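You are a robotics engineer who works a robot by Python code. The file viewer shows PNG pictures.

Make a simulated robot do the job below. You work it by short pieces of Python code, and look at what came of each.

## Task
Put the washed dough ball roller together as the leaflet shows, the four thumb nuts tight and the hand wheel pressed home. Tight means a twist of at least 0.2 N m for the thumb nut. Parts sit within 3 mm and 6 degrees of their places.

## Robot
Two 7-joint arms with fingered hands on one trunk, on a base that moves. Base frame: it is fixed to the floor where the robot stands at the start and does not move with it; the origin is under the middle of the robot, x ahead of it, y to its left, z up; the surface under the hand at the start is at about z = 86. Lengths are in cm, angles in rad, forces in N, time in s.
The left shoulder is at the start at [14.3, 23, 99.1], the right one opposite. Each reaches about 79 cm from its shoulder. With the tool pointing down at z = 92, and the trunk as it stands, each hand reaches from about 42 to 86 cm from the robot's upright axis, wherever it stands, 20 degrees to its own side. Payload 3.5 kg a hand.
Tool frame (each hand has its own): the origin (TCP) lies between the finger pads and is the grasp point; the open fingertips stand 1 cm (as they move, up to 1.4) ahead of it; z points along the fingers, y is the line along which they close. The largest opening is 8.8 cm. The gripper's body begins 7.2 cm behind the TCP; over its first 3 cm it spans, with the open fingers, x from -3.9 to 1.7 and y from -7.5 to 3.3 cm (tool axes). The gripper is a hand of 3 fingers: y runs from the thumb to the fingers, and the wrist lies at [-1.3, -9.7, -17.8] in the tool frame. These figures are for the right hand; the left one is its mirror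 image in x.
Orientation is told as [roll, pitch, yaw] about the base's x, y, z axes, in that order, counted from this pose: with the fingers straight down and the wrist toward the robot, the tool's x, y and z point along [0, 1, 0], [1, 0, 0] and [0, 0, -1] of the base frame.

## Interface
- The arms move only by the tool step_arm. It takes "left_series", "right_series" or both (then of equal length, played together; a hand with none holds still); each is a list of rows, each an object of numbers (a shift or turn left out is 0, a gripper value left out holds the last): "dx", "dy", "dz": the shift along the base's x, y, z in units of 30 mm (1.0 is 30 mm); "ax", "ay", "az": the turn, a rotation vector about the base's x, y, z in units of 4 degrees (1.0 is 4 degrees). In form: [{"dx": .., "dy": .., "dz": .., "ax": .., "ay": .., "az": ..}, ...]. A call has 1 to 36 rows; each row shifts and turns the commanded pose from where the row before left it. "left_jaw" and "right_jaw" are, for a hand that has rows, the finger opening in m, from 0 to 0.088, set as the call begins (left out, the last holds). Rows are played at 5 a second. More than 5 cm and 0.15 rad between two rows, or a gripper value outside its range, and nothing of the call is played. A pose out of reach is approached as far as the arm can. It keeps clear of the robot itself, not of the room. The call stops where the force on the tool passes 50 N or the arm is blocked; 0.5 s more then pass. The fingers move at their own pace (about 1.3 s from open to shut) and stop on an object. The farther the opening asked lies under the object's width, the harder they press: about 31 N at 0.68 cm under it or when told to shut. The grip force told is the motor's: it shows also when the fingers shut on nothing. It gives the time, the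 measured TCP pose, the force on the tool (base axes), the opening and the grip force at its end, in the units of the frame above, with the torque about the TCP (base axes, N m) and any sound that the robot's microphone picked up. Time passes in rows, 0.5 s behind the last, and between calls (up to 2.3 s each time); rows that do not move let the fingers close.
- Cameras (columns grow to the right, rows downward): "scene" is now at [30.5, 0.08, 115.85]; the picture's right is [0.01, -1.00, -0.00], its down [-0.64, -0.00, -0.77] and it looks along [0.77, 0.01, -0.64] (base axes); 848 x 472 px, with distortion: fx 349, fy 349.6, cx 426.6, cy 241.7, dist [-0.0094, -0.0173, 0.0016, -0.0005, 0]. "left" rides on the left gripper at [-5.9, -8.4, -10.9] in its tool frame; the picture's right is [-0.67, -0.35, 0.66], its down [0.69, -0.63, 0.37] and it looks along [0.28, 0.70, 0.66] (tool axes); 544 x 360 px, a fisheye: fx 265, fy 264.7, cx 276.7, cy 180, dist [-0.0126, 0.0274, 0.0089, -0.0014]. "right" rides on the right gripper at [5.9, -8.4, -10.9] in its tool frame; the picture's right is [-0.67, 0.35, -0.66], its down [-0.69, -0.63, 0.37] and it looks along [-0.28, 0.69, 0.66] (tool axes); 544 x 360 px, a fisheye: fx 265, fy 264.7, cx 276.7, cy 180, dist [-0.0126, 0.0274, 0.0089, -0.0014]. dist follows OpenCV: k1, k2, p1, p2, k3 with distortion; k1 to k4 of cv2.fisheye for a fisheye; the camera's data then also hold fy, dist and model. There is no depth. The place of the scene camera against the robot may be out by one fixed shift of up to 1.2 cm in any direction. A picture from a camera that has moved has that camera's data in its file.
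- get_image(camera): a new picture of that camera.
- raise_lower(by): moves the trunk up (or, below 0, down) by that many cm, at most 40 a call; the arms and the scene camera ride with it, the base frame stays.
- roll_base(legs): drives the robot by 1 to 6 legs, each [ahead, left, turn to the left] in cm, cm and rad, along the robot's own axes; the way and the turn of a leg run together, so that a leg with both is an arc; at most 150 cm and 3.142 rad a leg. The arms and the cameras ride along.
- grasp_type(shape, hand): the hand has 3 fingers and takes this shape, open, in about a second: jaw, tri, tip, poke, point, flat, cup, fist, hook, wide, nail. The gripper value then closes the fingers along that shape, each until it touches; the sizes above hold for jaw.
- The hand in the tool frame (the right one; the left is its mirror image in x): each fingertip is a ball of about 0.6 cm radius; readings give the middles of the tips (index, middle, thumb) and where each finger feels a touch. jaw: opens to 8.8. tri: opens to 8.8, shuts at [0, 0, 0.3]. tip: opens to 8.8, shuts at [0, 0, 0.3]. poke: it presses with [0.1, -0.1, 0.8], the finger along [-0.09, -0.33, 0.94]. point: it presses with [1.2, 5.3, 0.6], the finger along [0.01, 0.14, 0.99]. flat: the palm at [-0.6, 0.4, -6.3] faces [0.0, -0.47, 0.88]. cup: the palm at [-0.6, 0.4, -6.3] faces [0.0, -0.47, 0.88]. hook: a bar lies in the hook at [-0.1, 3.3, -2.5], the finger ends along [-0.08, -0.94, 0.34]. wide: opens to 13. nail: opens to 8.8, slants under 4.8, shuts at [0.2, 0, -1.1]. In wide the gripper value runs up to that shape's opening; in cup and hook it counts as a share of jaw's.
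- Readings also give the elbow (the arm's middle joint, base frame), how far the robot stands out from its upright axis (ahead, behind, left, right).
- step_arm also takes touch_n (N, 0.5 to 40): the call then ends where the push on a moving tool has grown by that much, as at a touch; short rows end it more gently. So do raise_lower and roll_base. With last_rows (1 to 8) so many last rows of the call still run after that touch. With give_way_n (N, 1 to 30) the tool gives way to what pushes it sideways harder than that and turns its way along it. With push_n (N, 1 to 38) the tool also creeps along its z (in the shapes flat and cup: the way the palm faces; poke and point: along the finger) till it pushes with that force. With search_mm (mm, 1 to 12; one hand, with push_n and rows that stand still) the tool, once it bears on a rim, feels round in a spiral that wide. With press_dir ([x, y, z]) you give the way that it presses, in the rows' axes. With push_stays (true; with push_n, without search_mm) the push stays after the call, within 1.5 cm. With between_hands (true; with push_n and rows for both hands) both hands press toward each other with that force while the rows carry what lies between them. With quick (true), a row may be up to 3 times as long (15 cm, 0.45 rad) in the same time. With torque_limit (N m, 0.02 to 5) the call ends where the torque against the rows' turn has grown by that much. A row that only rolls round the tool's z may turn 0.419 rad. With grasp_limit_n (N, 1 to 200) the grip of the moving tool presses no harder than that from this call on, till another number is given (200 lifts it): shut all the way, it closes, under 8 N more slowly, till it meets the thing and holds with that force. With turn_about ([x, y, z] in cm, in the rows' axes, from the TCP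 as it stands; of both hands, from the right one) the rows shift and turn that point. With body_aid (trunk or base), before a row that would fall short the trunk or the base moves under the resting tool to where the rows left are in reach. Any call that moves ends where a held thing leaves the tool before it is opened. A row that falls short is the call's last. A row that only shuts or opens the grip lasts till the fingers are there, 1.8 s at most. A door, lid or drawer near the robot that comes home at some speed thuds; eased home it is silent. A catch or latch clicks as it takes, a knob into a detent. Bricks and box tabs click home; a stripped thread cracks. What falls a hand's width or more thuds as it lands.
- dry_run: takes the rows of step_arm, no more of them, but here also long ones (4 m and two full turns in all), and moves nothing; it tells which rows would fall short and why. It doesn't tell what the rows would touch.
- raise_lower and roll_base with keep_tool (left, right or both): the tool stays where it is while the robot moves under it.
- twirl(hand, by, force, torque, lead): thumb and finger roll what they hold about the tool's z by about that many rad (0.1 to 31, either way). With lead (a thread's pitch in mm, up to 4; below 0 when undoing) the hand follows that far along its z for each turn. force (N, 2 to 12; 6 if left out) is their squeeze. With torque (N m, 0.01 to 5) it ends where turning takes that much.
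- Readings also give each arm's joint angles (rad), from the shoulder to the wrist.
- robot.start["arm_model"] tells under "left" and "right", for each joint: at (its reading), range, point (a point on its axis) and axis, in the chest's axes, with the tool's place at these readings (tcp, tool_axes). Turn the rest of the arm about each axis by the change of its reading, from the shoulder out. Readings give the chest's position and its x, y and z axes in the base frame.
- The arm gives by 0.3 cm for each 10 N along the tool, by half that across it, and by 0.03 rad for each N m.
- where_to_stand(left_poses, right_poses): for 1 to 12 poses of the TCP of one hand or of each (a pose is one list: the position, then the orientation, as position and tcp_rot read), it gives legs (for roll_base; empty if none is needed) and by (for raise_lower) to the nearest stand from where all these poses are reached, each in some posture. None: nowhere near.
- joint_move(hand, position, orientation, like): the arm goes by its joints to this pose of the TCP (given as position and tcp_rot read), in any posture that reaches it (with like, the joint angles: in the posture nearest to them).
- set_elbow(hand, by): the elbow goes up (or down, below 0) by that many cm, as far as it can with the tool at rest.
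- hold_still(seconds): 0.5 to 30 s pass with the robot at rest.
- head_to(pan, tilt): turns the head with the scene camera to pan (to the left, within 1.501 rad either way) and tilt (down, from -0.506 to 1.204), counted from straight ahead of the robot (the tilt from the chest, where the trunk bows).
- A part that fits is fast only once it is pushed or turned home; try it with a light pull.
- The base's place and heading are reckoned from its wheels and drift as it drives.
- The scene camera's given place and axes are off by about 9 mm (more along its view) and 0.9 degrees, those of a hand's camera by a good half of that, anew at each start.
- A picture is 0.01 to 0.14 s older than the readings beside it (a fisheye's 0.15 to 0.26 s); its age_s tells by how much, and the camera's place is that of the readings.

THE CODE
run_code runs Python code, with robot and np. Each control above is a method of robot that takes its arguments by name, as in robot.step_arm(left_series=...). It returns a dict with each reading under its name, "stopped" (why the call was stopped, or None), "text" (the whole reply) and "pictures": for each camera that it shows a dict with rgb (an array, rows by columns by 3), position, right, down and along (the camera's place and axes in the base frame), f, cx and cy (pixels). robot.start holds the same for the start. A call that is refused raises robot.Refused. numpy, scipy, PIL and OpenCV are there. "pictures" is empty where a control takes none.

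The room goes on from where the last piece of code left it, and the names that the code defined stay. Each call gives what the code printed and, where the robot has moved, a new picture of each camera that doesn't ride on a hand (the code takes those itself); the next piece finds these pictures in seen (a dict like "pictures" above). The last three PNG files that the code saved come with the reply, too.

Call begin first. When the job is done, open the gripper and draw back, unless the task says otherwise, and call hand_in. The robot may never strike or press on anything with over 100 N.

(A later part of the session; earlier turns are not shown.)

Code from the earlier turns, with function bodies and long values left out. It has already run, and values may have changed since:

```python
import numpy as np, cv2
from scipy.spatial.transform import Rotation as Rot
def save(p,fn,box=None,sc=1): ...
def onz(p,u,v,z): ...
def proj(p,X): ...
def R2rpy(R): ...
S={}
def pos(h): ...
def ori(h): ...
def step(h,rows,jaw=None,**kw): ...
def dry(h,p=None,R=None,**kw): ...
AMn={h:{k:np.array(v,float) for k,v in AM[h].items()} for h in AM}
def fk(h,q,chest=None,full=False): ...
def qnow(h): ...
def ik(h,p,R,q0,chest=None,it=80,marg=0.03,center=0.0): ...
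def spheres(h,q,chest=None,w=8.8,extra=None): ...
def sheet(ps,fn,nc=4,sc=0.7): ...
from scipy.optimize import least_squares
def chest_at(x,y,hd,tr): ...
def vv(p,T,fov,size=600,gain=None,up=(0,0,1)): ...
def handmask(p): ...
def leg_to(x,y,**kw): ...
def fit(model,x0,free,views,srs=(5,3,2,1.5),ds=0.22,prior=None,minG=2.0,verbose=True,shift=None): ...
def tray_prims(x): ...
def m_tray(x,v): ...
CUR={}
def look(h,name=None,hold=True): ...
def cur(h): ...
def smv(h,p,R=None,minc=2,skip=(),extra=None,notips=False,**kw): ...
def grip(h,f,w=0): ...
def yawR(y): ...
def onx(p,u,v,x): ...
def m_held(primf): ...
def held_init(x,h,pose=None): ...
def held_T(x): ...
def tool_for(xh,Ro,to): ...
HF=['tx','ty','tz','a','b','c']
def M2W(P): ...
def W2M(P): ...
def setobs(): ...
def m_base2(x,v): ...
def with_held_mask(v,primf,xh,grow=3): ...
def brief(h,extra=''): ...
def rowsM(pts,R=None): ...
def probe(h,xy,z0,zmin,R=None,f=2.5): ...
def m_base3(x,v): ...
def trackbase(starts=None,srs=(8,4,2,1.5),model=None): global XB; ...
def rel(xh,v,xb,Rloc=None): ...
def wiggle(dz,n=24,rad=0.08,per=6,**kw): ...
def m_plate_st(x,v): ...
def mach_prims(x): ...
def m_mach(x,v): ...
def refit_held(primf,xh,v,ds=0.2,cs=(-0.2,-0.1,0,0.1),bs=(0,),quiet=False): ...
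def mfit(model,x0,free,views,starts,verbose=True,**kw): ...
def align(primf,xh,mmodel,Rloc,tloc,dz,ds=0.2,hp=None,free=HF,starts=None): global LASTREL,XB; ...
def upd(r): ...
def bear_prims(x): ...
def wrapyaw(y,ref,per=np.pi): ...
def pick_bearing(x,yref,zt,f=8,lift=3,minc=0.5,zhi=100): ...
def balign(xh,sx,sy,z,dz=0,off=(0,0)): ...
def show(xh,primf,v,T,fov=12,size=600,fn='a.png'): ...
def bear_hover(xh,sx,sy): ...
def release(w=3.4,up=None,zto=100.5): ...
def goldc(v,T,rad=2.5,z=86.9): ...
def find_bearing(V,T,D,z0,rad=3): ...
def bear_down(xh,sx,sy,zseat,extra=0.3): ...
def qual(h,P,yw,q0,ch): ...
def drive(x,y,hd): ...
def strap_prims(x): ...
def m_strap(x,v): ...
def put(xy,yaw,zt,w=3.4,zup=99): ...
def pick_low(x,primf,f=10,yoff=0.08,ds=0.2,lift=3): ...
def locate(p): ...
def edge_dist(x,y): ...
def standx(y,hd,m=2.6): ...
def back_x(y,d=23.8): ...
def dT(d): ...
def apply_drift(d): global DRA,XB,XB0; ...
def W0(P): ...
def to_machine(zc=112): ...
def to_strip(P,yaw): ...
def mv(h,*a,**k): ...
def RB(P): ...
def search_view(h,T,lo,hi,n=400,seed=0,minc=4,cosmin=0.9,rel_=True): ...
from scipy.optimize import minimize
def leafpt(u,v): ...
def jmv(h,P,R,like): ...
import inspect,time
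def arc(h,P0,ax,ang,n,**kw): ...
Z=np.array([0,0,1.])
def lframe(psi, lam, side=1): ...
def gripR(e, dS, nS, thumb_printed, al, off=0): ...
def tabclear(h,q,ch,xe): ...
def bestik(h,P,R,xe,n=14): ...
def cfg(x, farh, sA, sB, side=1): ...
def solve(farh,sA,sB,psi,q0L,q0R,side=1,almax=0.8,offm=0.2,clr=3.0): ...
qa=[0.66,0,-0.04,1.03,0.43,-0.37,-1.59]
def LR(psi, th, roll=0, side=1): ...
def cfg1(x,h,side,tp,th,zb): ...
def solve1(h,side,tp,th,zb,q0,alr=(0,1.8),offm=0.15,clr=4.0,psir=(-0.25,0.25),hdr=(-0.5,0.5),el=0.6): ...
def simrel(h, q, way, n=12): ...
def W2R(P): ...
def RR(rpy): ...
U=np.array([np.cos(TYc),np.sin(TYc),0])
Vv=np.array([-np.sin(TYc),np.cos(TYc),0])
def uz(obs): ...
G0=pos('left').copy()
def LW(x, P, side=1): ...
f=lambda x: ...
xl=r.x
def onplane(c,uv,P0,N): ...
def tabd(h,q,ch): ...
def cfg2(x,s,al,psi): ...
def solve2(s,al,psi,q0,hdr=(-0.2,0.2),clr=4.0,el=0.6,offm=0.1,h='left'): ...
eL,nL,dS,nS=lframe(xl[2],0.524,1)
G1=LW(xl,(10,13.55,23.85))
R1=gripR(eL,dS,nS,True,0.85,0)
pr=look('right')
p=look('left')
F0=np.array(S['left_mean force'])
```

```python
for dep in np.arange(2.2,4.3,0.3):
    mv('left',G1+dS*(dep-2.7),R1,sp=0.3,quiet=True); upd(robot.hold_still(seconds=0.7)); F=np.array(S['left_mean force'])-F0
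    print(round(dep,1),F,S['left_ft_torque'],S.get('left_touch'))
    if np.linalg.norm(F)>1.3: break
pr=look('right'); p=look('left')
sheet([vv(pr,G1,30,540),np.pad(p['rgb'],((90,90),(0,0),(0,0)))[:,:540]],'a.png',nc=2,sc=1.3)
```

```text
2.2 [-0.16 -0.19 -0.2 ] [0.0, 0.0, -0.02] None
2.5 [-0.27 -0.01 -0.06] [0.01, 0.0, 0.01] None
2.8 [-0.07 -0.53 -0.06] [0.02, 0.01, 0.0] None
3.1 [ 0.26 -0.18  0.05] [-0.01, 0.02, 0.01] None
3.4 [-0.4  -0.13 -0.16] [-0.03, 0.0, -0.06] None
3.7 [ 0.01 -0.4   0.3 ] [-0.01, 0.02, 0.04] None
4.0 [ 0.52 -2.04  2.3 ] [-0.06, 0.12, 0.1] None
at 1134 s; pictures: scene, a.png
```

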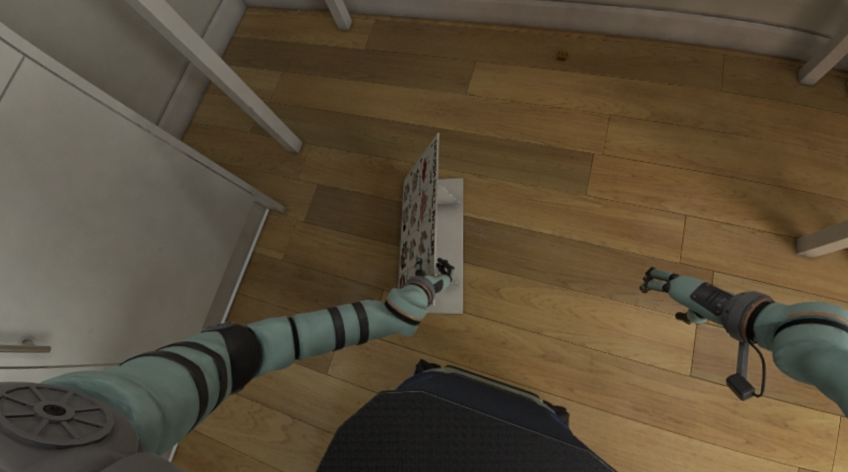

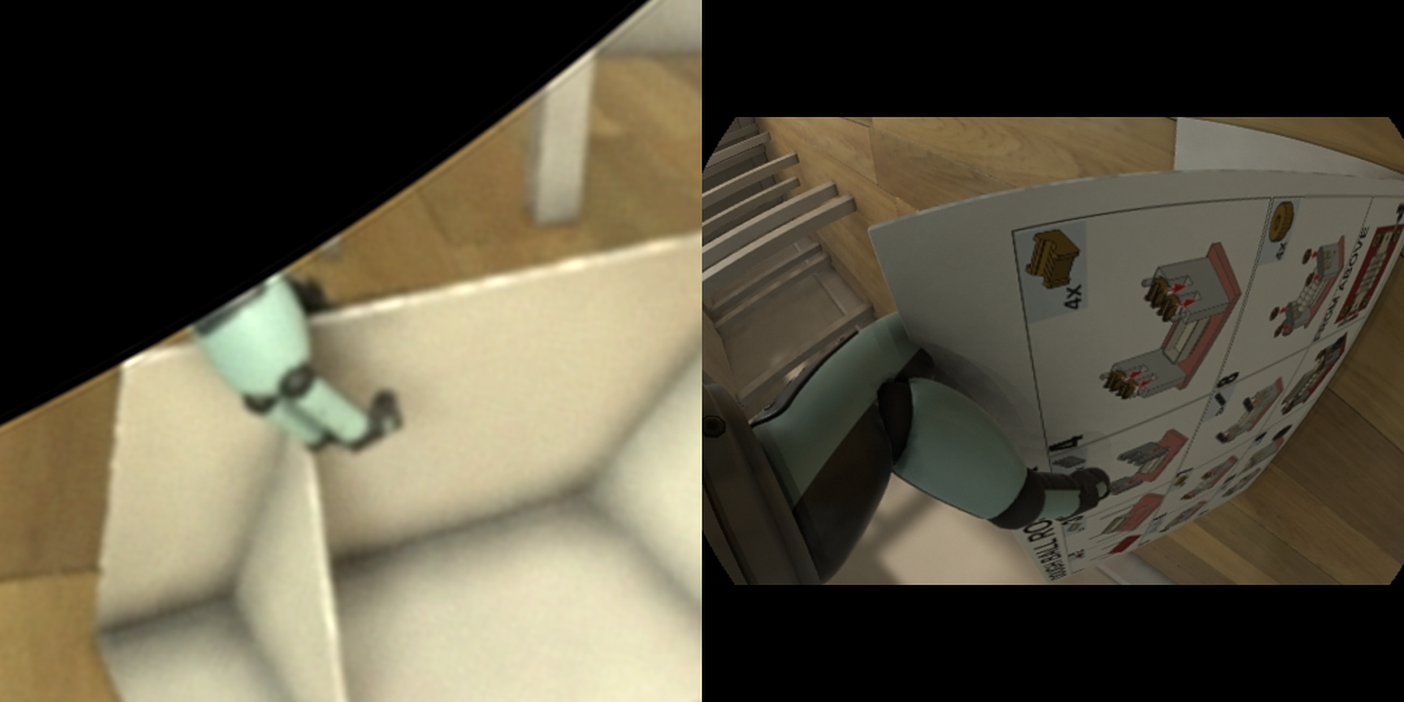

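```python
mv('left',G1+dS*(3.85-2.7),R1,sp=0.3)
grip('left',200); upd(robot.hold_still(seconds=1.0)); print(S['left_mean force'],S['left_ft_torque'],S.get('left_touch'))
Pv=LW(xl,(10,0,0))
for k,ang in enumerate((-0.14,-0.14)):
    rows,pe,Re=arc('left',Pv,eL,ang,8)
    r=step('left',rows,touch_n=8); CUR['left']=(pe,Re)
    upd(robot.hold_still(seconds=0.8)); print(pos('left'),S['left_tcp_rot'],S['left_mean force'],S['left_ft_torque'],r['stopped'])
    if r['stopped']: break
mv('left',d=[0,0,1.2],sp=0.4); upd(robot.hold_still(seconds=1.0)); print(S['left_mean force'],S['left_ft_torque'],S.get('left_touch'))
pr=look('right'); p=look('left'); ps=look('scene')
Vr=vv(pr,G0-[0,0,10],70,800); save(Vr,'a.png'); save(p,'b.png',sc=1.4)
```

```text
l p [9.19, 37.06, 22.68] r [0.848, 0.525, -1.187] F [1.7, -1.2, 3.1] T [-0.08, 0.19, 0.13] w 3.44 g 0.2 
 l p [9.21, 37.09, 22.69] r [0.848, 0.525, -1.19] F [1.3, -0.4, 3.0] T [-0.03, 0.12, 0.16] w 0.01 g 31.2 
   tips [[-0.68, 0.23, 0.32], [0.83, 0.22, 0.19], [-0.03, -0.65, 0.17]]
[1.12, -0.69, 3.03] [-0.07, 0.14, 0.14] [[-0.61, -0.14, 0.29], [0.81, -0.1, 0.16], [0.01, -0.43, 0.21]]
[ 7.78 40.04 24.28] [0.855, 0.378, -1.182] [-0.07, -0.08, -1.8] [-0.04, 0.16, 0.06] None
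[ 6.53 43.39 25.36] [0.856, 0.241, -1.19] [-0.24, -0.12, -2.16] [-0.01, 0.12, 0.02] None
 l p [6.47, 43.4, 26.6] r [0.851, 0.24, -1.19] F [-0.2, 0.1, -2.5] T [-0.1, 0.23, -0.01] w 0.01 g 30.9 
[0.05, -0.17, -2.59] [-0.15, 0.23, -0.01] [[-0.69, -0.16, 0.35], [0.8, -0.02, 0.18], [-0.02, -0.4, 0.18]]
at 1148 s; pictures: scene, a.png, b.png
```

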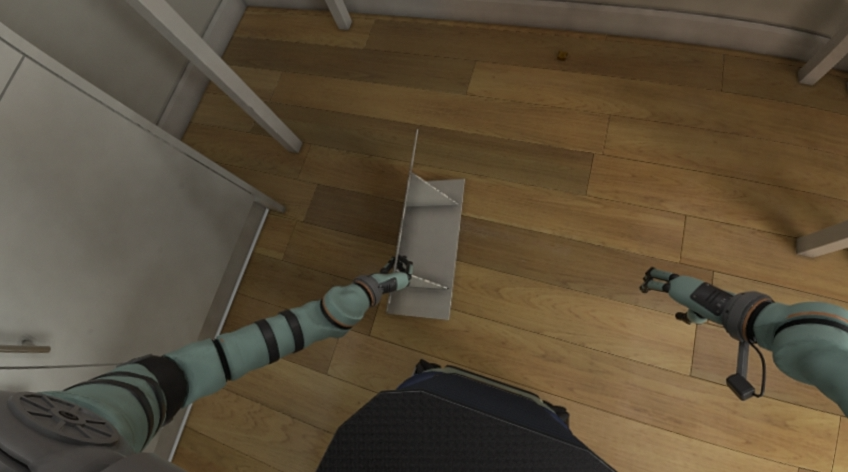

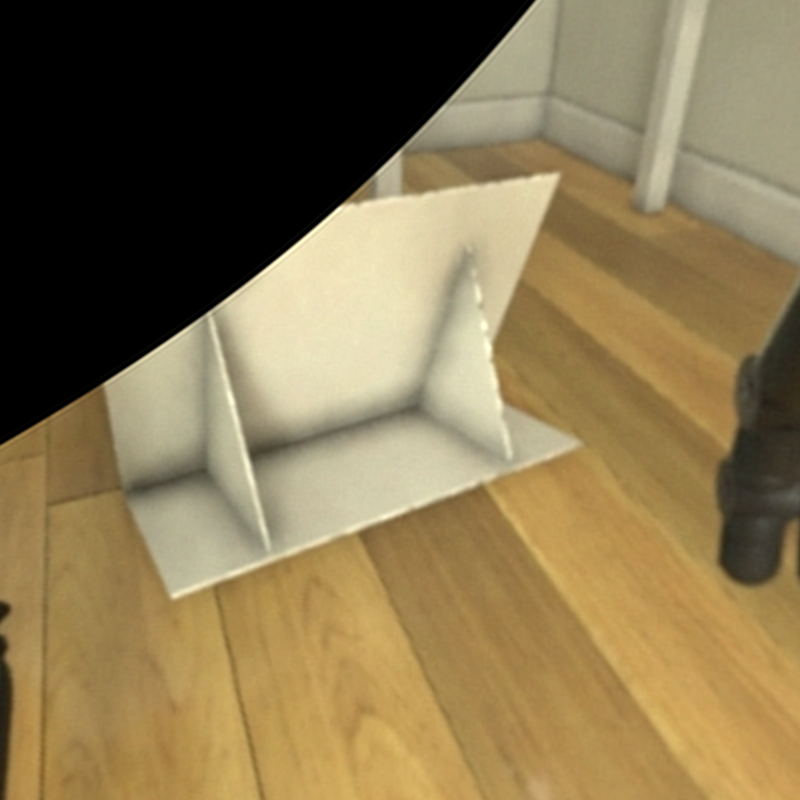

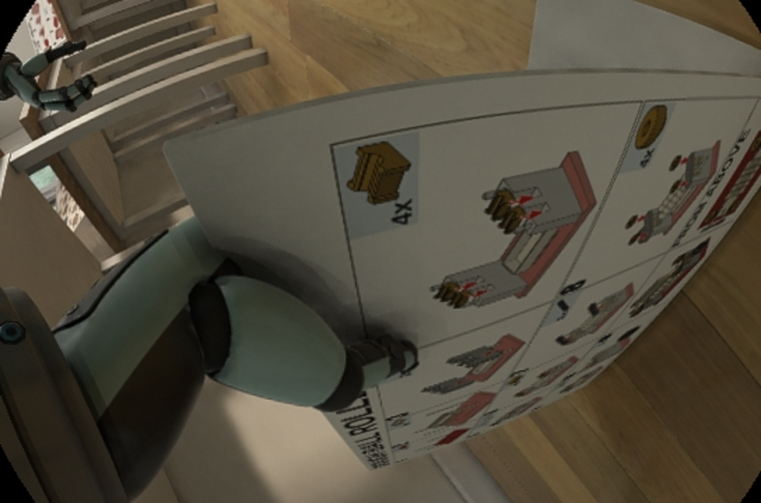

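```python
def L6(x,P): return np.array(x[:3])+np.array(P,float)@LR(x[3],x[4],x[5],1).T
obs=[(Vr,(42,15,26.3),(559,174)),(Vr,(0,19.3,0.15),(172,598)),(Vr,(42,19.3,0.15),(581,442)),(Vr,(8.4,12.4,20.8),(211,316)),(Vr,(33.4,12.4,20.8),(469,248)),
     (p,(0,14.85,26.4),(163/1.4,146/1.4)),(p,(42,14.85,26.4),(369/1.4,471/1.4)),(ps,(0,19.3,0.3),(449,319)),(ps,(42,19.3,0.3),(465,180)),(ps,(0,0,0.3),(387,313)),(ps,(42,15,26.3),(417,129))]
f=lambda x:np.concatenate([(proj(c,L6(x,P))[0]-uv)*(0.3 if c is Vr else (0.3 if c is p else 1)) for c,P,uv in obs])
r=least_squares(f,[-5,45,1,0.39,0,-0.28]); x6=r.x; print(x6,np.round(r.fun,1))
print('near vertex',L6(x6,(0,0,0)),'far vertex',L6(x6,(42,0,0)),'grip in leaflet',(pos('left')-x6[:3])@LR(*x6[3:]))
LE=[((0,0,0),(42,0,0)),((0,15,26.3),(42,15,26.3)),((0,0,0),(0,15,26.3)),((42,0,0),(42,15,26.3)),((0,0,0),(0,19.3,0)),((42,0,0),(42,19.3,0)),((0,19.3,0),(42,19.3,0))]
def drawL(c,Tf,sc=1.5,gain=1.3,pts=()):
    im=cv2.resize(np.clip(c['rgb']*gain,0,255).astype('u1'),None,fx=sc,fy=sc,interpolation=cv2.INTER_CUBIC)
    for a,b in LE:
        uv=(proj(c,Tf(np.linspace(a,b,40)))+0.5)*sc-0.5
        for u,v in uv:
            if 0<=u<im.shape[1] and 0<=v<im.shape[0]: cv2.circle(im,(int(round(u)),int(round(v))),1,(255,0,255),-1)
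    for P in pts:
        u,v=(proj(c,P)[0]+0.5)*sc-0.5; cv2.circle(im,(int(u),int(v)),14,(0,255,255),1)
    return im
save(drawL(p,lambda P:L6(x6,P),2),'a.png')
```

```text
[-6.58 47.68  1.94  0.3   0.05 -0.21] [-0.   1.1  0.5  0.8  0.5  1.  -1.  -5.1 -0.  -0.1  0.7 -0.6  0.6  0.1  0.7  0.2 -0.7 -1.4 -0.3  0.2  0.7  0.4]
near vertex [-6.58 47.68  1.94] far vertex [33.52 60.   -0.07] grip in leaflet [10.04 12.98 22.97]
at 1148 s; pictures: a.png
```

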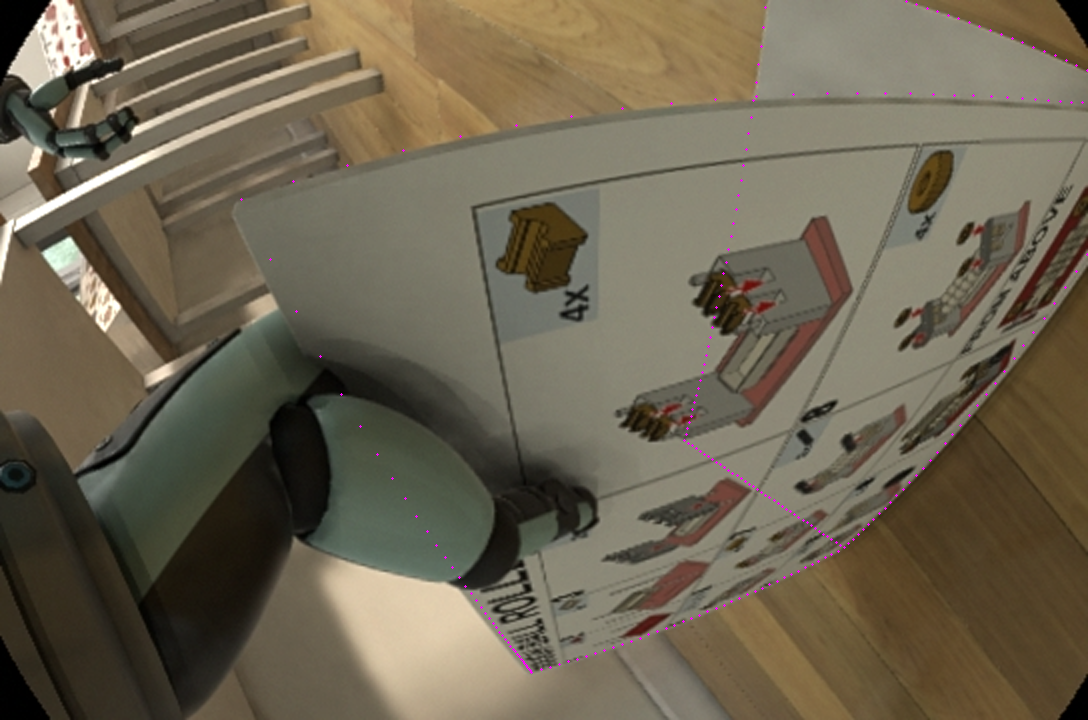

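```python
Pt,Rt=pos('left'),ori('left')
LH=(Rt.T@(x6[:3]-Pt),Rt.T@LR(*x6[3:]))   # leaflet in tool frame
def Lnow(P,c=None):
    Pt,Rt=(pos('left'),ori('left')) if c is None else (c['tcp'],c['Rt'])
    return Pt+(LH[0]+np.array(P,float)@LH[1].T)@Rt.T
def toolL(far,psi,th=0.0,roll=-0.24):
    M=LR(psi,th,roll,1); R=M@LH[1].T; O=np.array(far,float)-M@[42,0,0]
    return O-R@LH[0],R
mv('left',d=[0,0,2.5],sp=0.6)
print(dry('right',RB([22,-34,34]),RR([0,0,0.9])))
mv('right',RB([30,-34,38]),RR([0,0,0.9]),sp=2.5); mv('right',RB([22,-34,34]),RR([0,0,0.9]),sp=2.5); print(qnow('right'),W2R(S['right_elbow']))
hd=S['robot x, y, heading'][2]
for psi in(0.3,0.4):
  for fx,fy in((93,32),(95,36),(95,40),(96.5,38)):
    P,R=toolL(RB([fx,fy,0.6]),hd+psi); q,e=ik('left',P,R,qnow('left'),it=200,center=0.2)
    print(psi,fx,fy,W2R(P),round(e,2),q,dry('left',P,R).split('\n')[0][:200])
p=look('left'); save(drawL(p,Lnow,2),'a.png')
```

```text
l p [6.5, 43.4, 29.22] r [0.851, 0.242, -1.19] F [-0.3, -0.1, -2.5] T [-0.1, 0.27, -0.01] w 0.01 g 30.9 
every row is in reach
right fingertips at the last pose, as now bent (base frame): [[-6.0, -16.8, 33.6], [-4.7, -17.6, 33.6], [-8.7, -22.5, 33.6]]
 r p [0.75, -18.81, 37.76] r [-0.001, 0.001, 1.018] F [-0.3, -0.4, -0.8] T [-0.01, -0.01, 0.01] w 4.93 g 0.0 
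 r p [-7.09, -19.71, 34.01] r [-0.001, -0.001, 1.018] F [0.0, 0.8, 0.2] T [0.03, 0.01, 0.02] w 4.93 g 0.1 
[-0.16  1.25 -0.69  1.86  0.77  0.14 -0.41] [  9.04 -52.29  77.55]
0.3 93 32 [64.58 15.72 26.  ] 0.0 [ 0.95  0.27 -0.75  0.63 -1.1  -0.23  0.66] every row is in reach
0.3 95 36 [66.58 19.72 26.  ] 0.0 [ 0.96  0.15 -0.05  0.48 -1.05  0.12 -0.21] every row is in reach
0.3 95 40 [66.58 23.72 26.  ] 0.0 [ 0.94  0.24 -0.15  0.48 -0.97  0.16 -0.19] every row is in reach
0.3 96.5 38 [68.08 21.72 26.  ] 0.22 [ 1.11  0.15  0.26  0.19 -1.02  0.29 -0.62] every row is in reach
0.4 93 32 [66.35 12.97 26.  ] 0.13 [ 1.17  0.09 -1.08  0.2  -1.22 -0.34  1.27] every row is in reach
0.4 95 36 [68.35 16.97 26.  ] 0.7 [ 1.2   0.17 -1.3   0.2  -1.22 -0.3   1.49] left hand would fall short: row 12 (row 12: the arm is stretched; short by 0.9 cm and 0.0 rad; no clear posture reaches the last pose from here; it does with the base 10.0 cm ahead and 0.0 to the left
0.4 95 40 [68.35 20.97 26.  ] 0.39 [ 1.18  0.23 -1.26  0.2  -1.51 -0.29  1.74] every row is in reach
0.4 96.5 38 [69.85 18.97 26.  ] 1.72 [ 1.17  0.23 -0.97  0.27 -1.54 -0.23  1.44] left hand would fall short: row 12 (row 12: the arm is stretched; short by 2.1 cm and 0.017 rad; no clear posture reaches the last pose from here; it does with the base 10.0 cm ahead and 0.0 to the le
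at 1154 s; pictures: scene, a.png
```

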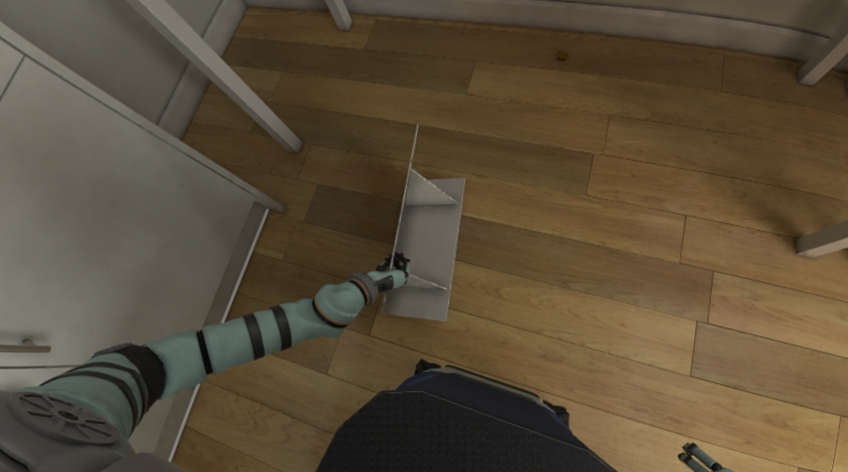

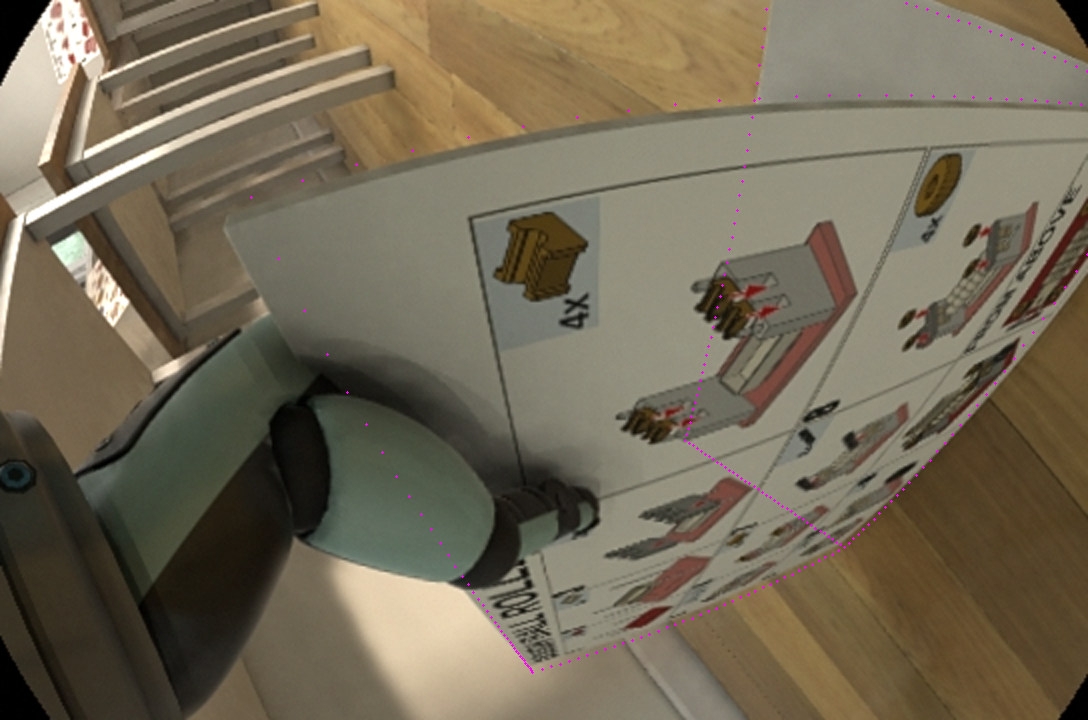

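```python
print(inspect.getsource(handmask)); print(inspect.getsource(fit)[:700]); print(HF)
O_s=np.array([0,-0.15,0.2]); Bs=np.stack([[1,0,0],[0,0.5,0.866],[0,0.866,-0.5]],1)  # sheet axes in (a,b,c)
def trackL(c,verbose=True,srs=(10,6,3,2)):
    global LH
    im=cv2.GaussianBlur(c['rgb'].astype('f4'),(0,0),0.8)
    E=[((0,0.3,0),(0,29.9,0),60),((0.3,30.2,0),(4,30.2,0),20),((17,30.2,0),(42,30.2,0),14),((42,30,0),(42,0.3,0),24),((4,0,0),(42,0,0),50)]
    Ps=[];Ts=[]
    for a,b,n in E:
        a=np.array(a,float);b=np.array(b,float); Ps+=list(np.linspace(a,b,n)); Ts+=[(b-a)/np.linalg.norm(b-a)]*n
    Ps=np.array(Ps);Ts=np.array(Ts); Ps[:80,2]=0.3*0+Ps[:80,2]
    Pb=O_s+Ps@Bs.T; Tb=Ts@Bs.T
    mask=handmask(c)
    def W(z,P):
        Q=Rot.from_rotvec(z[:3]).as_matrix(); return c['tcp']+((LH[0]+P@LH[1].T)@Q.T+z[3:])@c['Rt'].T
    z=np.zeros(6)
    for sr in srs:
        uv=proj(c,W(z,Pb)); tn=proj(c,W(z,Pb+0.1*Tb))-uv; tn/=np.linalg.norm(tn,axis=1)[:,None]; n=np.c_[-tn[:,1],tn[:,0]]
        okm=(uv[:,0]>4)&(uv[:,0]<539)&(uv[:,1]>4)&(uv[:,1]<355); okm[okm]=mask[np.round(uv[okm,1]).astype(int),np.round(uv[okm,0]).astype(int)]
        s=np.arange(-sr-0.5,sr+0.51,0.25); G=uv[:,None]+n[:,None]*s[None,:,None]
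        pf=cv2.remap(im,G[...,0].astype('f4'),G[...,1].astype('f4'),cv2.INTER_CUBIC); 
        ft=np.stack([(pf[...,0]-pf[...,2])/(pf.sum(2)+20)*400,np.log(pf.sum(2)+20)*25],2)
        g=np.linalg.norm(ft[:,4:]-ft[:,:-4],axis=2); s2=s[2:-2]; k=(g*np.exp(-0.5*(s2/sr)**2)).argmax(1); gm=g[np.arange(len(k)),k]; okm&=gm>1.2
        tg=uv+n*s2[k][:,None]; w=np.sqrt(np.minimum(gm,6)/6)
        f=lambda z:np.r_[(((proj(c,W(z,Pb))-tg)*n).sum(1)*w)[okm],z[3:]*3]
        r=least_squares(f,z,loss='cauchy',f_scale=max(0.6,sr/4)); z=r.x
    Q=Rot.from_rotvec(z[:3]).as_matrix(); LH=(Q@LH[0]+z[3:],Q@LH[1])
    M=c['Rt']@LH[1]; a=M[:,0]
    if verbose: print('track d',z,'n',okm.sum(),'med',np.median(np.abs(r.fun)).round(2),'near',Lnow((0,0,0),c),'far',Lnow((42,0,0),c),'psi',np.arctan2(a[1],a[0]).round(3),'roll',(-np.arcsin(M[2,1])).round(3))
trackL(p); save(drawL(p,lambda P:Lnow(P,p),2),'a.png')
```

```text
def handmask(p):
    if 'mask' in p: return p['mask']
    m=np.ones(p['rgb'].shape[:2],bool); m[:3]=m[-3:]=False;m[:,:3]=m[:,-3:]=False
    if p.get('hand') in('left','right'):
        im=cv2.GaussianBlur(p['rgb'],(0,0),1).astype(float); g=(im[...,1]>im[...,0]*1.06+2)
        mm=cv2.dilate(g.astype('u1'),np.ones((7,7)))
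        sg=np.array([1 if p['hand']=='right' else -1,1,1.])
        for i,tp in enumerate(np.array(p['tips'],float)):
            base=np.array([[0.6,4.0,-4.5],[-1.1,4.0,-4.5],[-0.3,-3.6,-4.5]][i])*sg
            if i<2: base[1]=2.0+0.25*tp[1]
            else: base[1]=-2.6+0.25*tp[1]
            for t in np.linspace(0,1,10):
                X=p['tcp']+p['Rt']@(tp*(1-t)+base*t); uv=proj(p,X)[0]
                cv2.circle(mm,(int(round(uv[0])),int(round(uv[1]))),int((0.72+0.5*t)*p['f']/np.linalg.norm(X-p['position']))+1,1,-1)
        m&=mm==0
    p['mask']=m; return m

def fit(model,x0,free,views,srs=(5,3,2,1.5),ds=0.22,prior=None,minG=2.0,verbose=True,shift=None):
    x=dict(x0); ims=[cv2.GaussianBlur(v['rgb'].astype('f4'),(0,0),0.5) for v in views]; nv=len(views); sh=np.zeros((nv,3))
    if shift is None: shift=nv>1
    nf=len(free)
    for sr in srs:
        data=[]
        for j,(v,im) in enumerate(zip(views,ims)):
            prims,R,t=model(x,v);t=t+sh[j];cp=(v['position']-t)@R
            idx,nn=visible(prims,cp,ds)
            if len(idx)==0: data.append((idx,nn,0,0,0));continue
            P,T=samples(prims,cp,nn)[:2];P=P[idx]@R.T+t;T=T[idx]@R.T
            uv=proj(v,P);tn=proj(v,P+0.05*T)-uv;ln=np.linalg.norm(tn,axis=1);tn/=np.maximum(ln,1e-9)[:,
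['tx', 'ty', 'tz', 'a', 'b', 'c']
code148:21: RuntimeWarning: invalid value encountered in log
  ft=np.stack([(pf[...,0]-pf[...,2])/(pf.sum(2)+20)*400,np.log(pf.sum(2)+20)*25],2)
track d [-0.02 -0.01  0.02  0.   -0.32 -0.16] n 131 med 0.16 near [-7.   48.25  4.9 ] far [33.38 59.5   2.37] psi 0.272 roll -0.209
at 1154 s; pictures: a.png
```

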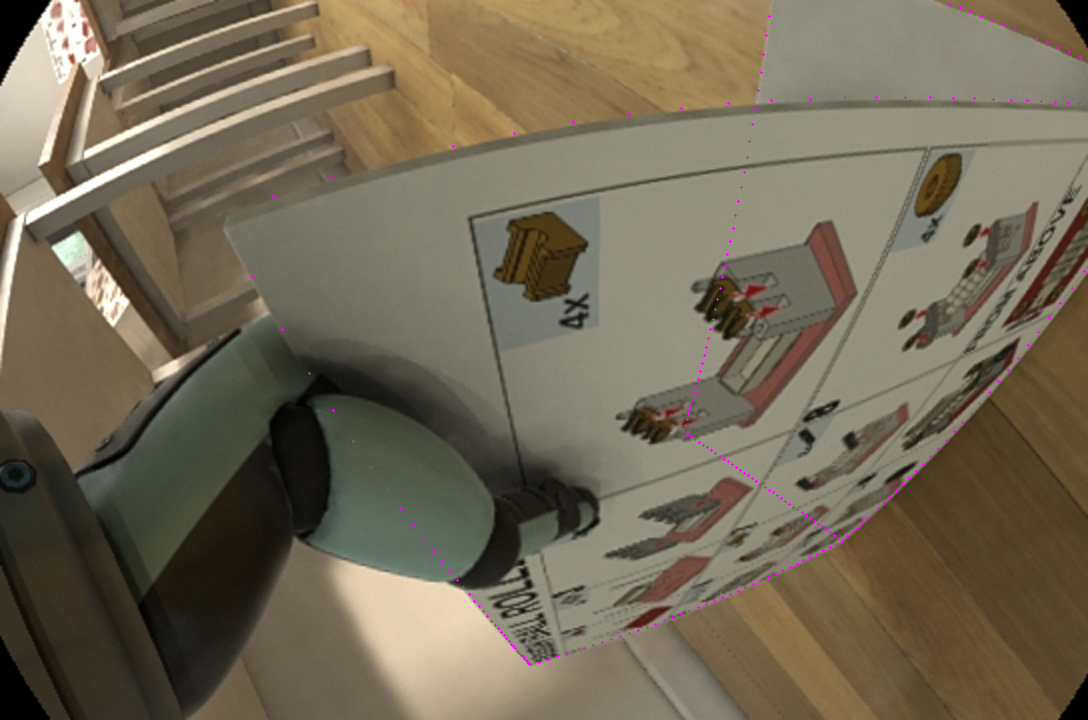

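```python
hd=S['robot x, y, heading'][2]
P,R=toolL(RB([93.5,37,2.5]),hd+0.28,0.02,-0.23); print(W2R(P),R2rpy(R)); print(dry('left',P,R))
mv('left',P,R,sp=1.2,asp=0.04,touch_n=5); print(qnow('left'),W2R(S['left_elbow']))
p=look('left'); trackL(p)
for bx in (-33,-31,-30,-29):
    ch=chest_at(bx,0,0,0.3); print(bx,tabd('left',qnow('left'),ch).min().round(1),tabd('right',qnow('right'),ch).min().round(1))
save(drawL(p,lambda P:Lnow(P,p),2),'a.png')
```

```text
[65.55 20.97 28.3 ] [ 0.89  0.22 -1.06]
every row is in reach
left fingertips at the last pose, as now bent (base frame): [[29.7, 39.7, 27.6], [30.7, 39.8, 28.8], [29.7, 40.5, 28.4]]
 l p [29.89, 39.84, 28.17] r [0.894, 0.217, -1.056] F [0.5, -0.6, -2.7] T [-0.14, 0.21, 0.01] w 0.01 g 31.0 
[ 0.92  0.48 -0.86  0.87 -0.6  -0.28  0.33] [31.43 31.64 61.21]
track d [-0.02 -0.02  0.02  0.27  0.44 -0.02] n 122 med 0.25 near [16.84 42.51  3.66] far [55.91 57.79  1.7 ] psi 0.373 roll -0.229
-33 5.2 10.4
-31 3.5 8.4
-30 2.7 7.4
-29 2.0 6.4
at 1165 s; pictures: scene, a.png
```

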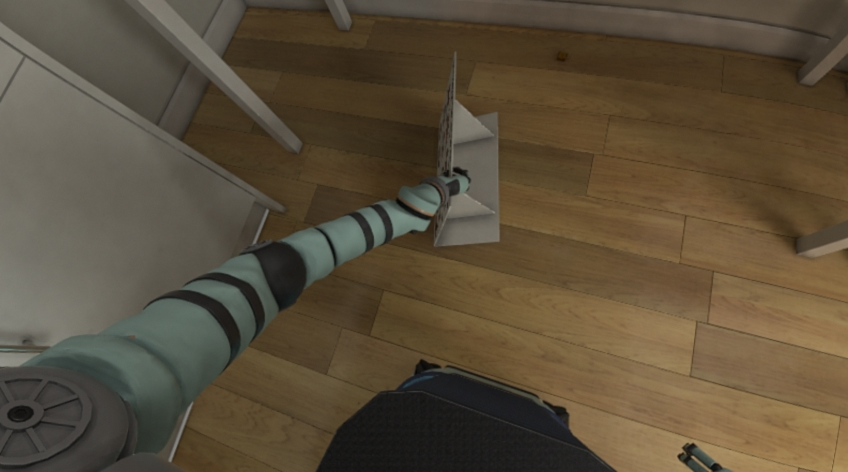

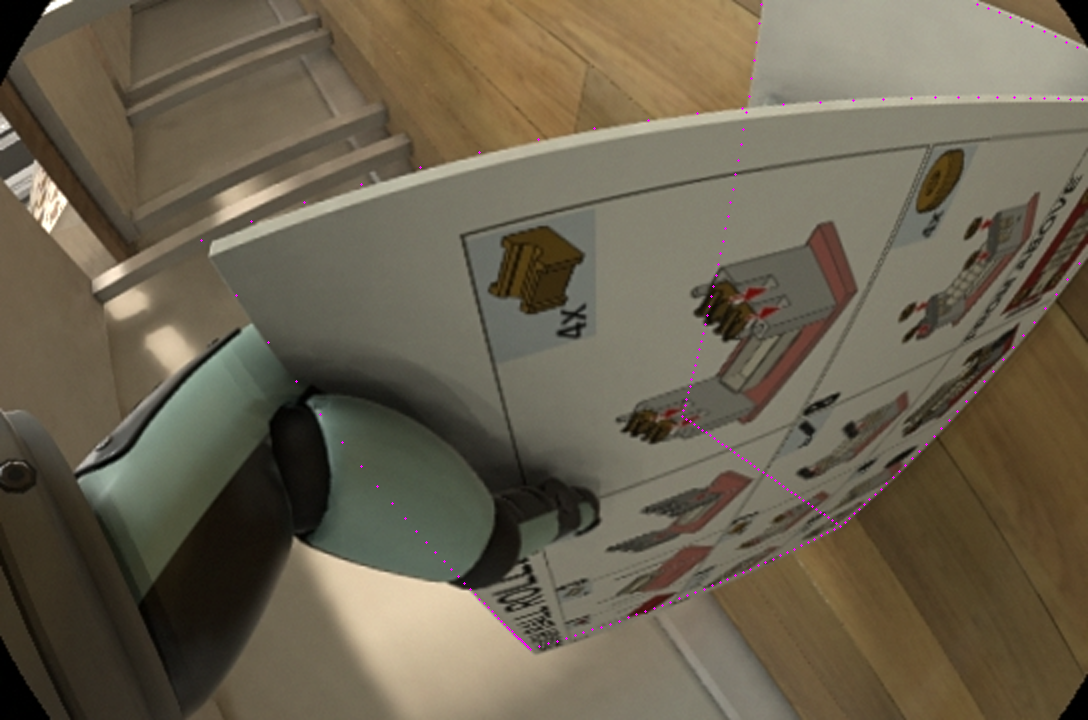

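```python
import warnings; warnings.filterwarnings('ignore')
for i in range(3):
    upd(robot.hold_still(seconds=5)); p=look('left'); trackL(p,srs=(5,3,2)); print(S['left_mean force'],S['left_ft_torque'],S.get('left_touch'))
save(drawL(p,lambda P:Lnow(P,p),2),'a.png')
```

```text
track d [-0. -0. -0. -0. -0. -0.] n 122 med 0.23 near [16.86 42.49  3.66] far [55.94 57.74  1.69] psi 0.372 roll -0.23
[-0.17, -0.35, -2.48] [-0.14, 0.26, -0.01] [[-0.53, -0.24, 0.36], [0.78, 0.02, 0.27], [0.02, -0.39, 0.19]]
track d [-0.   -0.    0.01 -0.03 -0.04 -0.01] n 122 med 0.25 near [16.71 42.64  3.71] far [55.85 57.74  1.61] psi 0.368 roll -0.226
[-0.08, -0.08, -2.41] [-0.11, 0.24, 0.0] [[-0.7, -0.24, 0.26], [0.81, 0.0, 0.36], [0.02, -0.41, 0.26]]
track d [ 0.   -0.   -0.    0.01  0.04  0.01] n 122 med 0.26 near [16.72 42.46  3.7 ] far [55.8  57.68  1.5 ] psi 0.372 roll -0.23
[-0.07, -0.16, -2.82] [-0.14, 0.25, 0.01] [[-0.64, -0.2, 0.32], [0.82, 0.01, 0.33], [-0.08, -0.38, 0.24]]
at 1181 s; pictures: scene, a.png
```

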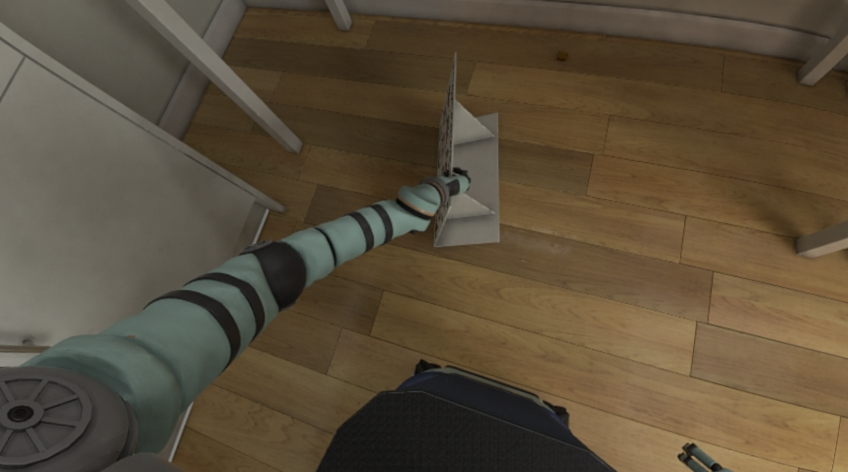

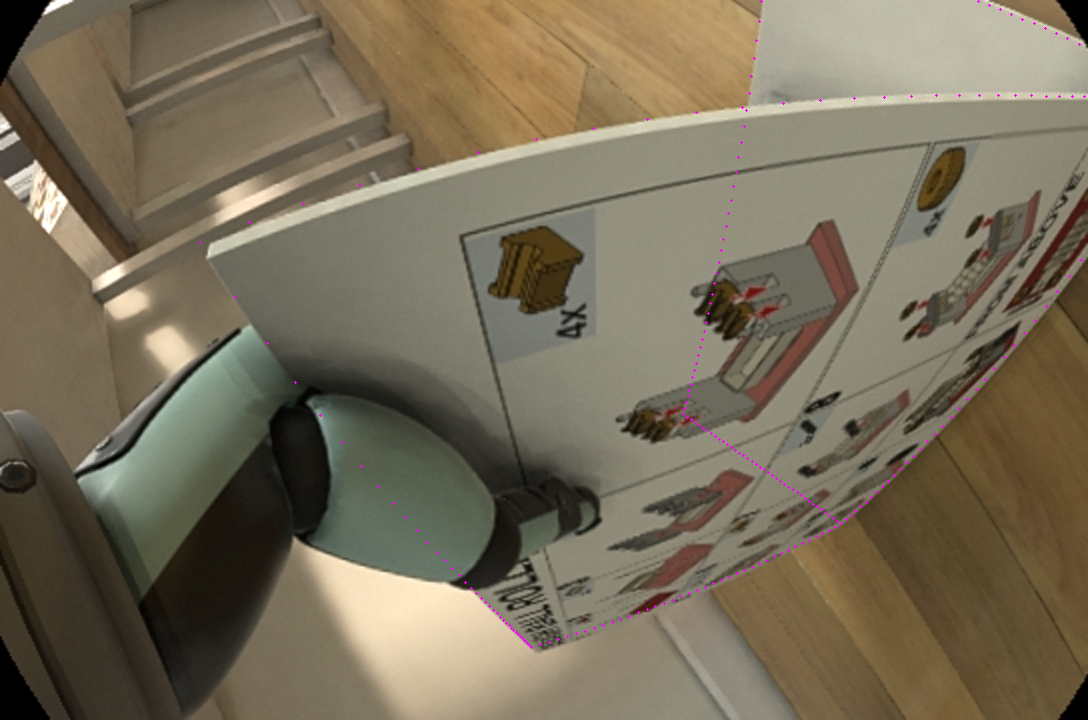

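```python
def UV(P): return np.array([np.dot(P[:2],U[:2]),np.dot(P[:2],Vv[:2])])
def XY(u,v): return (U*u+Vv*v)[:2]
BE=np.array([92.3,28.9,0.8])
r=upd(robot.set_elbow(hand='left',by=-2.5)); CUR.clear(); print(qnow('left'),W2R(S['left_elbow']),tabd('left',qnow('left'),chest_at(-31,0,0,0.3)).min())
upd(robot.head_to(pan=0.2,tilt=0.0))
leg_to(*XY(-10,-23.5),touch_n=8); CUR.clear(); print(S['robot x, y, heading'])
p=look('left'); trackL(p,srs=(6,3,2)); print(UV(Lnow((42,0,0))),UV(BE))
save(drawL(p,lambda P:Lnow(P,p),2,pts=[BE]),'a.png')
```

```text
[ 0.82  0.34 -0.45  0.87 -0.1  -0.18 -0.62] [28.46 29.25 59.26] 5.01126019360262
[-7.05, -24.42, 0.112]
track d [ 0.03 -0.04 -0.   -0.04  0.37  0.19] n 126 med 0.23 near [42.3   6.06  3.93] far [80.83 22.45  0.64] psi 0.402 roll -0.218
[82.9  12.82] [95.04 17.96]
at 1194 s; pictures: scene, a.png
```

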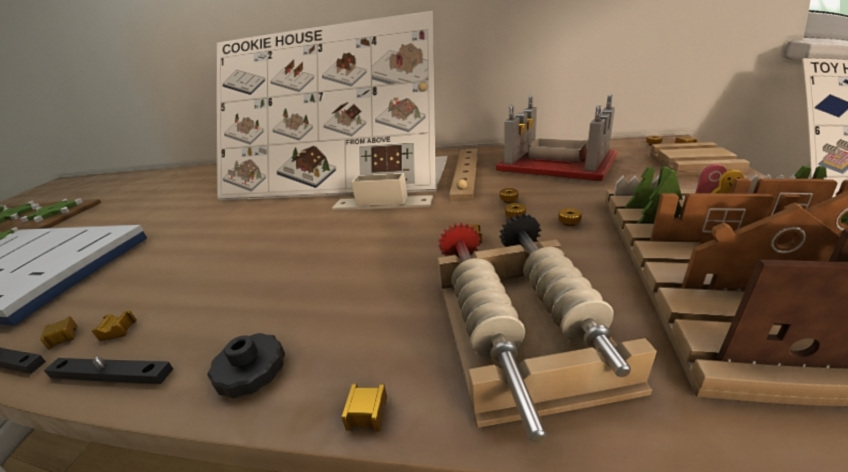

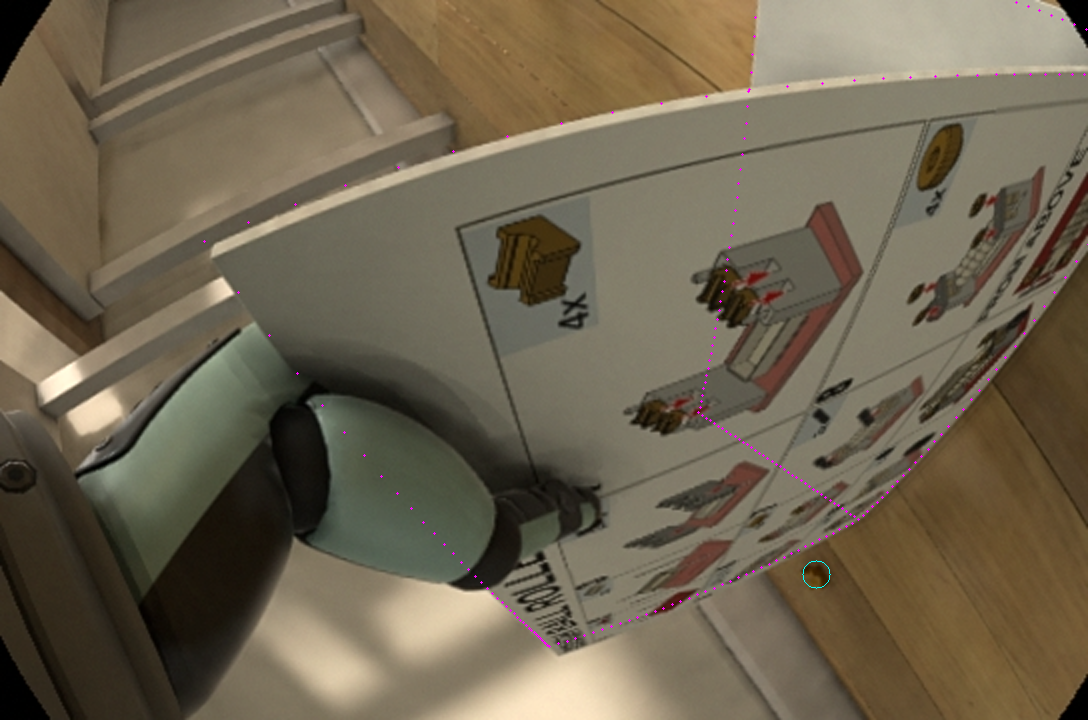

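```python
hd=S['robot x, y, heading'][2]
P,R=toolL(RB([94.3,35.5,1.6]),hd+0.28,0.025,-0.23); print(W2R(P),R2rpy(R)); print(dry('left',P,R).split('\n')[0])
mv('left',P,R,sp=0.8,asp=0.03,touch_n=5); print(qnow('left'),W2R(S['left_elbow']))
ps=look('scene')
for u,v in ((150,438),(300,468)): print('edge u',onz(ps,u,v,86.03)@U)
print([tabd('left',qnow('left'),chest_at(bx,0,0,0.3)).min().round(1) for bx in(-33,-31,-30)])
p=look('left'); trackL(p,srs=(6,3,2)); print(UV(Lnow((42,0,0))),UV(BE))
save(ps,'b.png',box=(0,380,424,472),sc=3)
```

```text
[65.9  20.15 27.66] [ 0.95  0.2  -1.05]
every row is in reach
 l p [56.22, 2.84, 27.62] r [0.946, 0.203, -1.052] F [1.3, 0.4, -2.8] T [-0.12, 0.24, 0.0] w 0.01 g 31.1 
[ 0.82  0.23 -0.28  0.78 -0.29 -0.06 -0.7 ] [28.59 26.65 59.09]
edge u 37.94651662939417
edge u 37.51008117723909
[np.float64(6.9), np.float64(5.2), np.float64(4.3)]
track d [-0.02 -0.01  0.   -0.24 -0.41 -0.  ] n 124 med 0.3 near [43.29  5.33  2.6 ] far [82.23 20.96  0.69] psi 0.382 roll -0.239
[83.99 11.2 ] [95.04 17.96]
at 1196 s; pictures: scene, b.png
```

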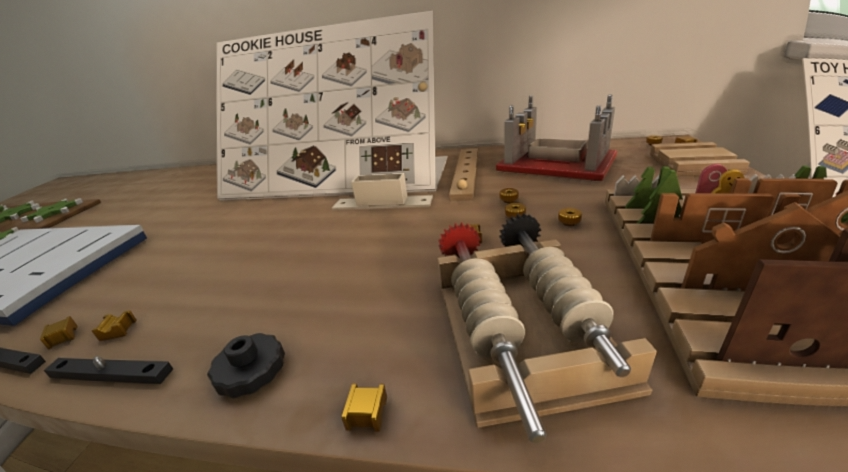

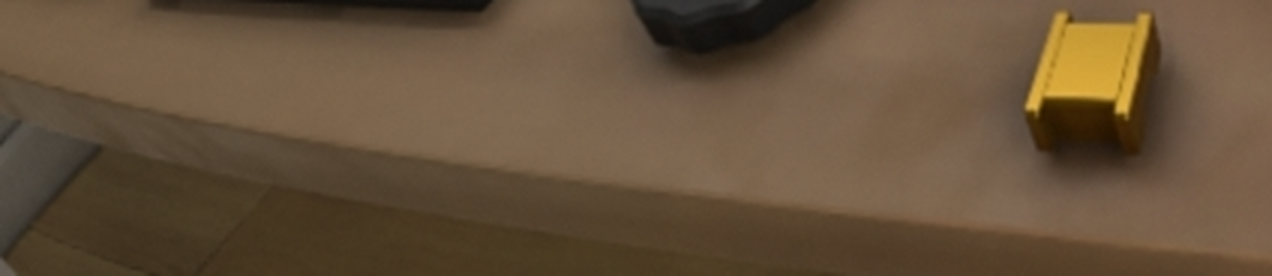

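```python
def bfind(c,T,rad=5,show=None):
    w=vv(c,T,2*rad,240,gain=1.0); im=cv2.GaussianBlur(w['rgb'].astype('f4'),(0,0),3)
    sat=1-im[...,2]/np.maximum(im[...,0],1); sc=cv2.GaussianBlur(sat,(0,0),14); sc=sc-0*cv2.GaussianBlur(sat,(0,0),50)
    v,u=np.unravel_index(sc.argmax(),sc.shape); return onz(w,u,v,0.8),w,(u,v)
def flo(c,u0,u1,v0,v1,z=0,ppc=16,gain=1.8):
    Hh=int((u1-u0)*ppc);W=int((v1-v0)*ppc); us=u1-(np.arange(Hh)+.5)/ppc; vs=v1-(np.arange(W)+.5)/ppc
    A,B=np.meshgrid(us,vs,indexing='ij'); P=np.outer(A.ravel(),U)+np.outer(B.ravel(),Vv)+Z*z; uv=proj(c,P).astype('f4')
    im=np.clip(cv2.remap(c['rgb'],uv[:,0].reshape(Hh,W),uv[:,1].reshape(Hh,W),cv2.INTER_CUBIC)*float(gain),0,255).astype('u1')
    for a in np.arange(np.ceil(u0/5)*5,u1,5):
        r=min(Hh-1,int((u1-a)*ppc)); im[r,::6]=(0,255,255); cv2.putText(im,'%g'%a,(2,r-2),0,0.5,(255,255,0),1)
    for b in np.arange(np.ceil(v0/5)*5,v1,5):
        k=min(W-1,int((v1-b)*ppc)); im[::6,k]=(0,255,255); cv2.putText(im,'%g'%b,(k+2,14),0,0.5,(255,255,0),1)
    return im
save(flo(p,70,112,0,40,0,18),'a.png')
print(UV(bfind(p,BE)[0]), 'foot far rear',UV(Lnow((42,19.3,0))),Lnow((42,19.3,0))[2],'top',UV(Lnow((42,15,26.3))))
```

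```text
[94.66 17.8 ] foot far rear [89.12 -6.83] 5.3147405911006125 top [87.46  3.51]
at 1196 s; pictures: a.png
```

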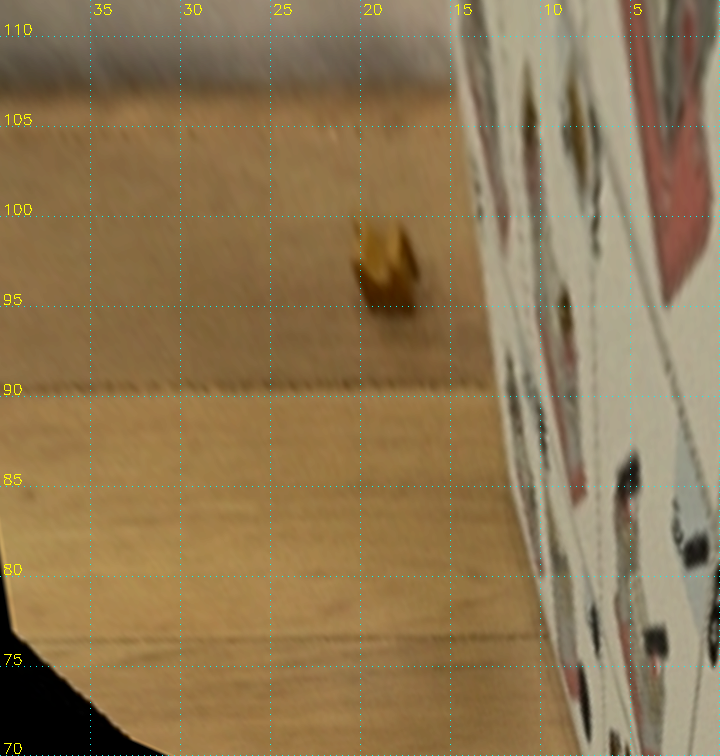

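```python
BE=np.r_[XY(95.5,18.3),0.8]
mv('left',d=[0,0,0.8],sp=0.4)
u,v=UV(S['robot x, y, heading']); print(u,v)
leg_to(*XY(u+11,v+0.5),touch_n=4); CUR.clear(); brief('left')
p=look('left'); trackL(p,srs=(6,3,2)); print('far',UV(Lnow((42,0,0))),'bearing',UV(bfind(p,BE)[0]),'foot',UV(Lnow((42,19.3,0))),'robot',UV(S['robot x, y, heading']))
save(flo(p,75,112,0,40,0,18),'a.png')
```

```text
l p [56.26, 2.91, 28.39] r [0.946, 0.203, -1.052] F [0.0, 0.1, -3.4] T [-0.15, 0.24, 0.04] w 0.01 g 31.6 
-9.84410900590683 -23.423153457206055
 l p [67.03, 4.55, 28.4] r [0.946, 0.203, -1.052] F [0.2, 0.2, -3.0] T [-0.11, 0.24, -0.04] w 0.01 g 31.3 
track d [-0.   -0.   -0.01  0.11  0.2  -0.01] n 132 med 0.26 near [54.2   6.47  3.47] far [93.06 22.29  1.44] psi 0.387 roll -0.249
far [95.02 11.35] bearing [94.49 17.5 ] foot [100.22  -6.63] robot [  1.34 -22.89]
at 1200 s; pictures: scene, a.png
```

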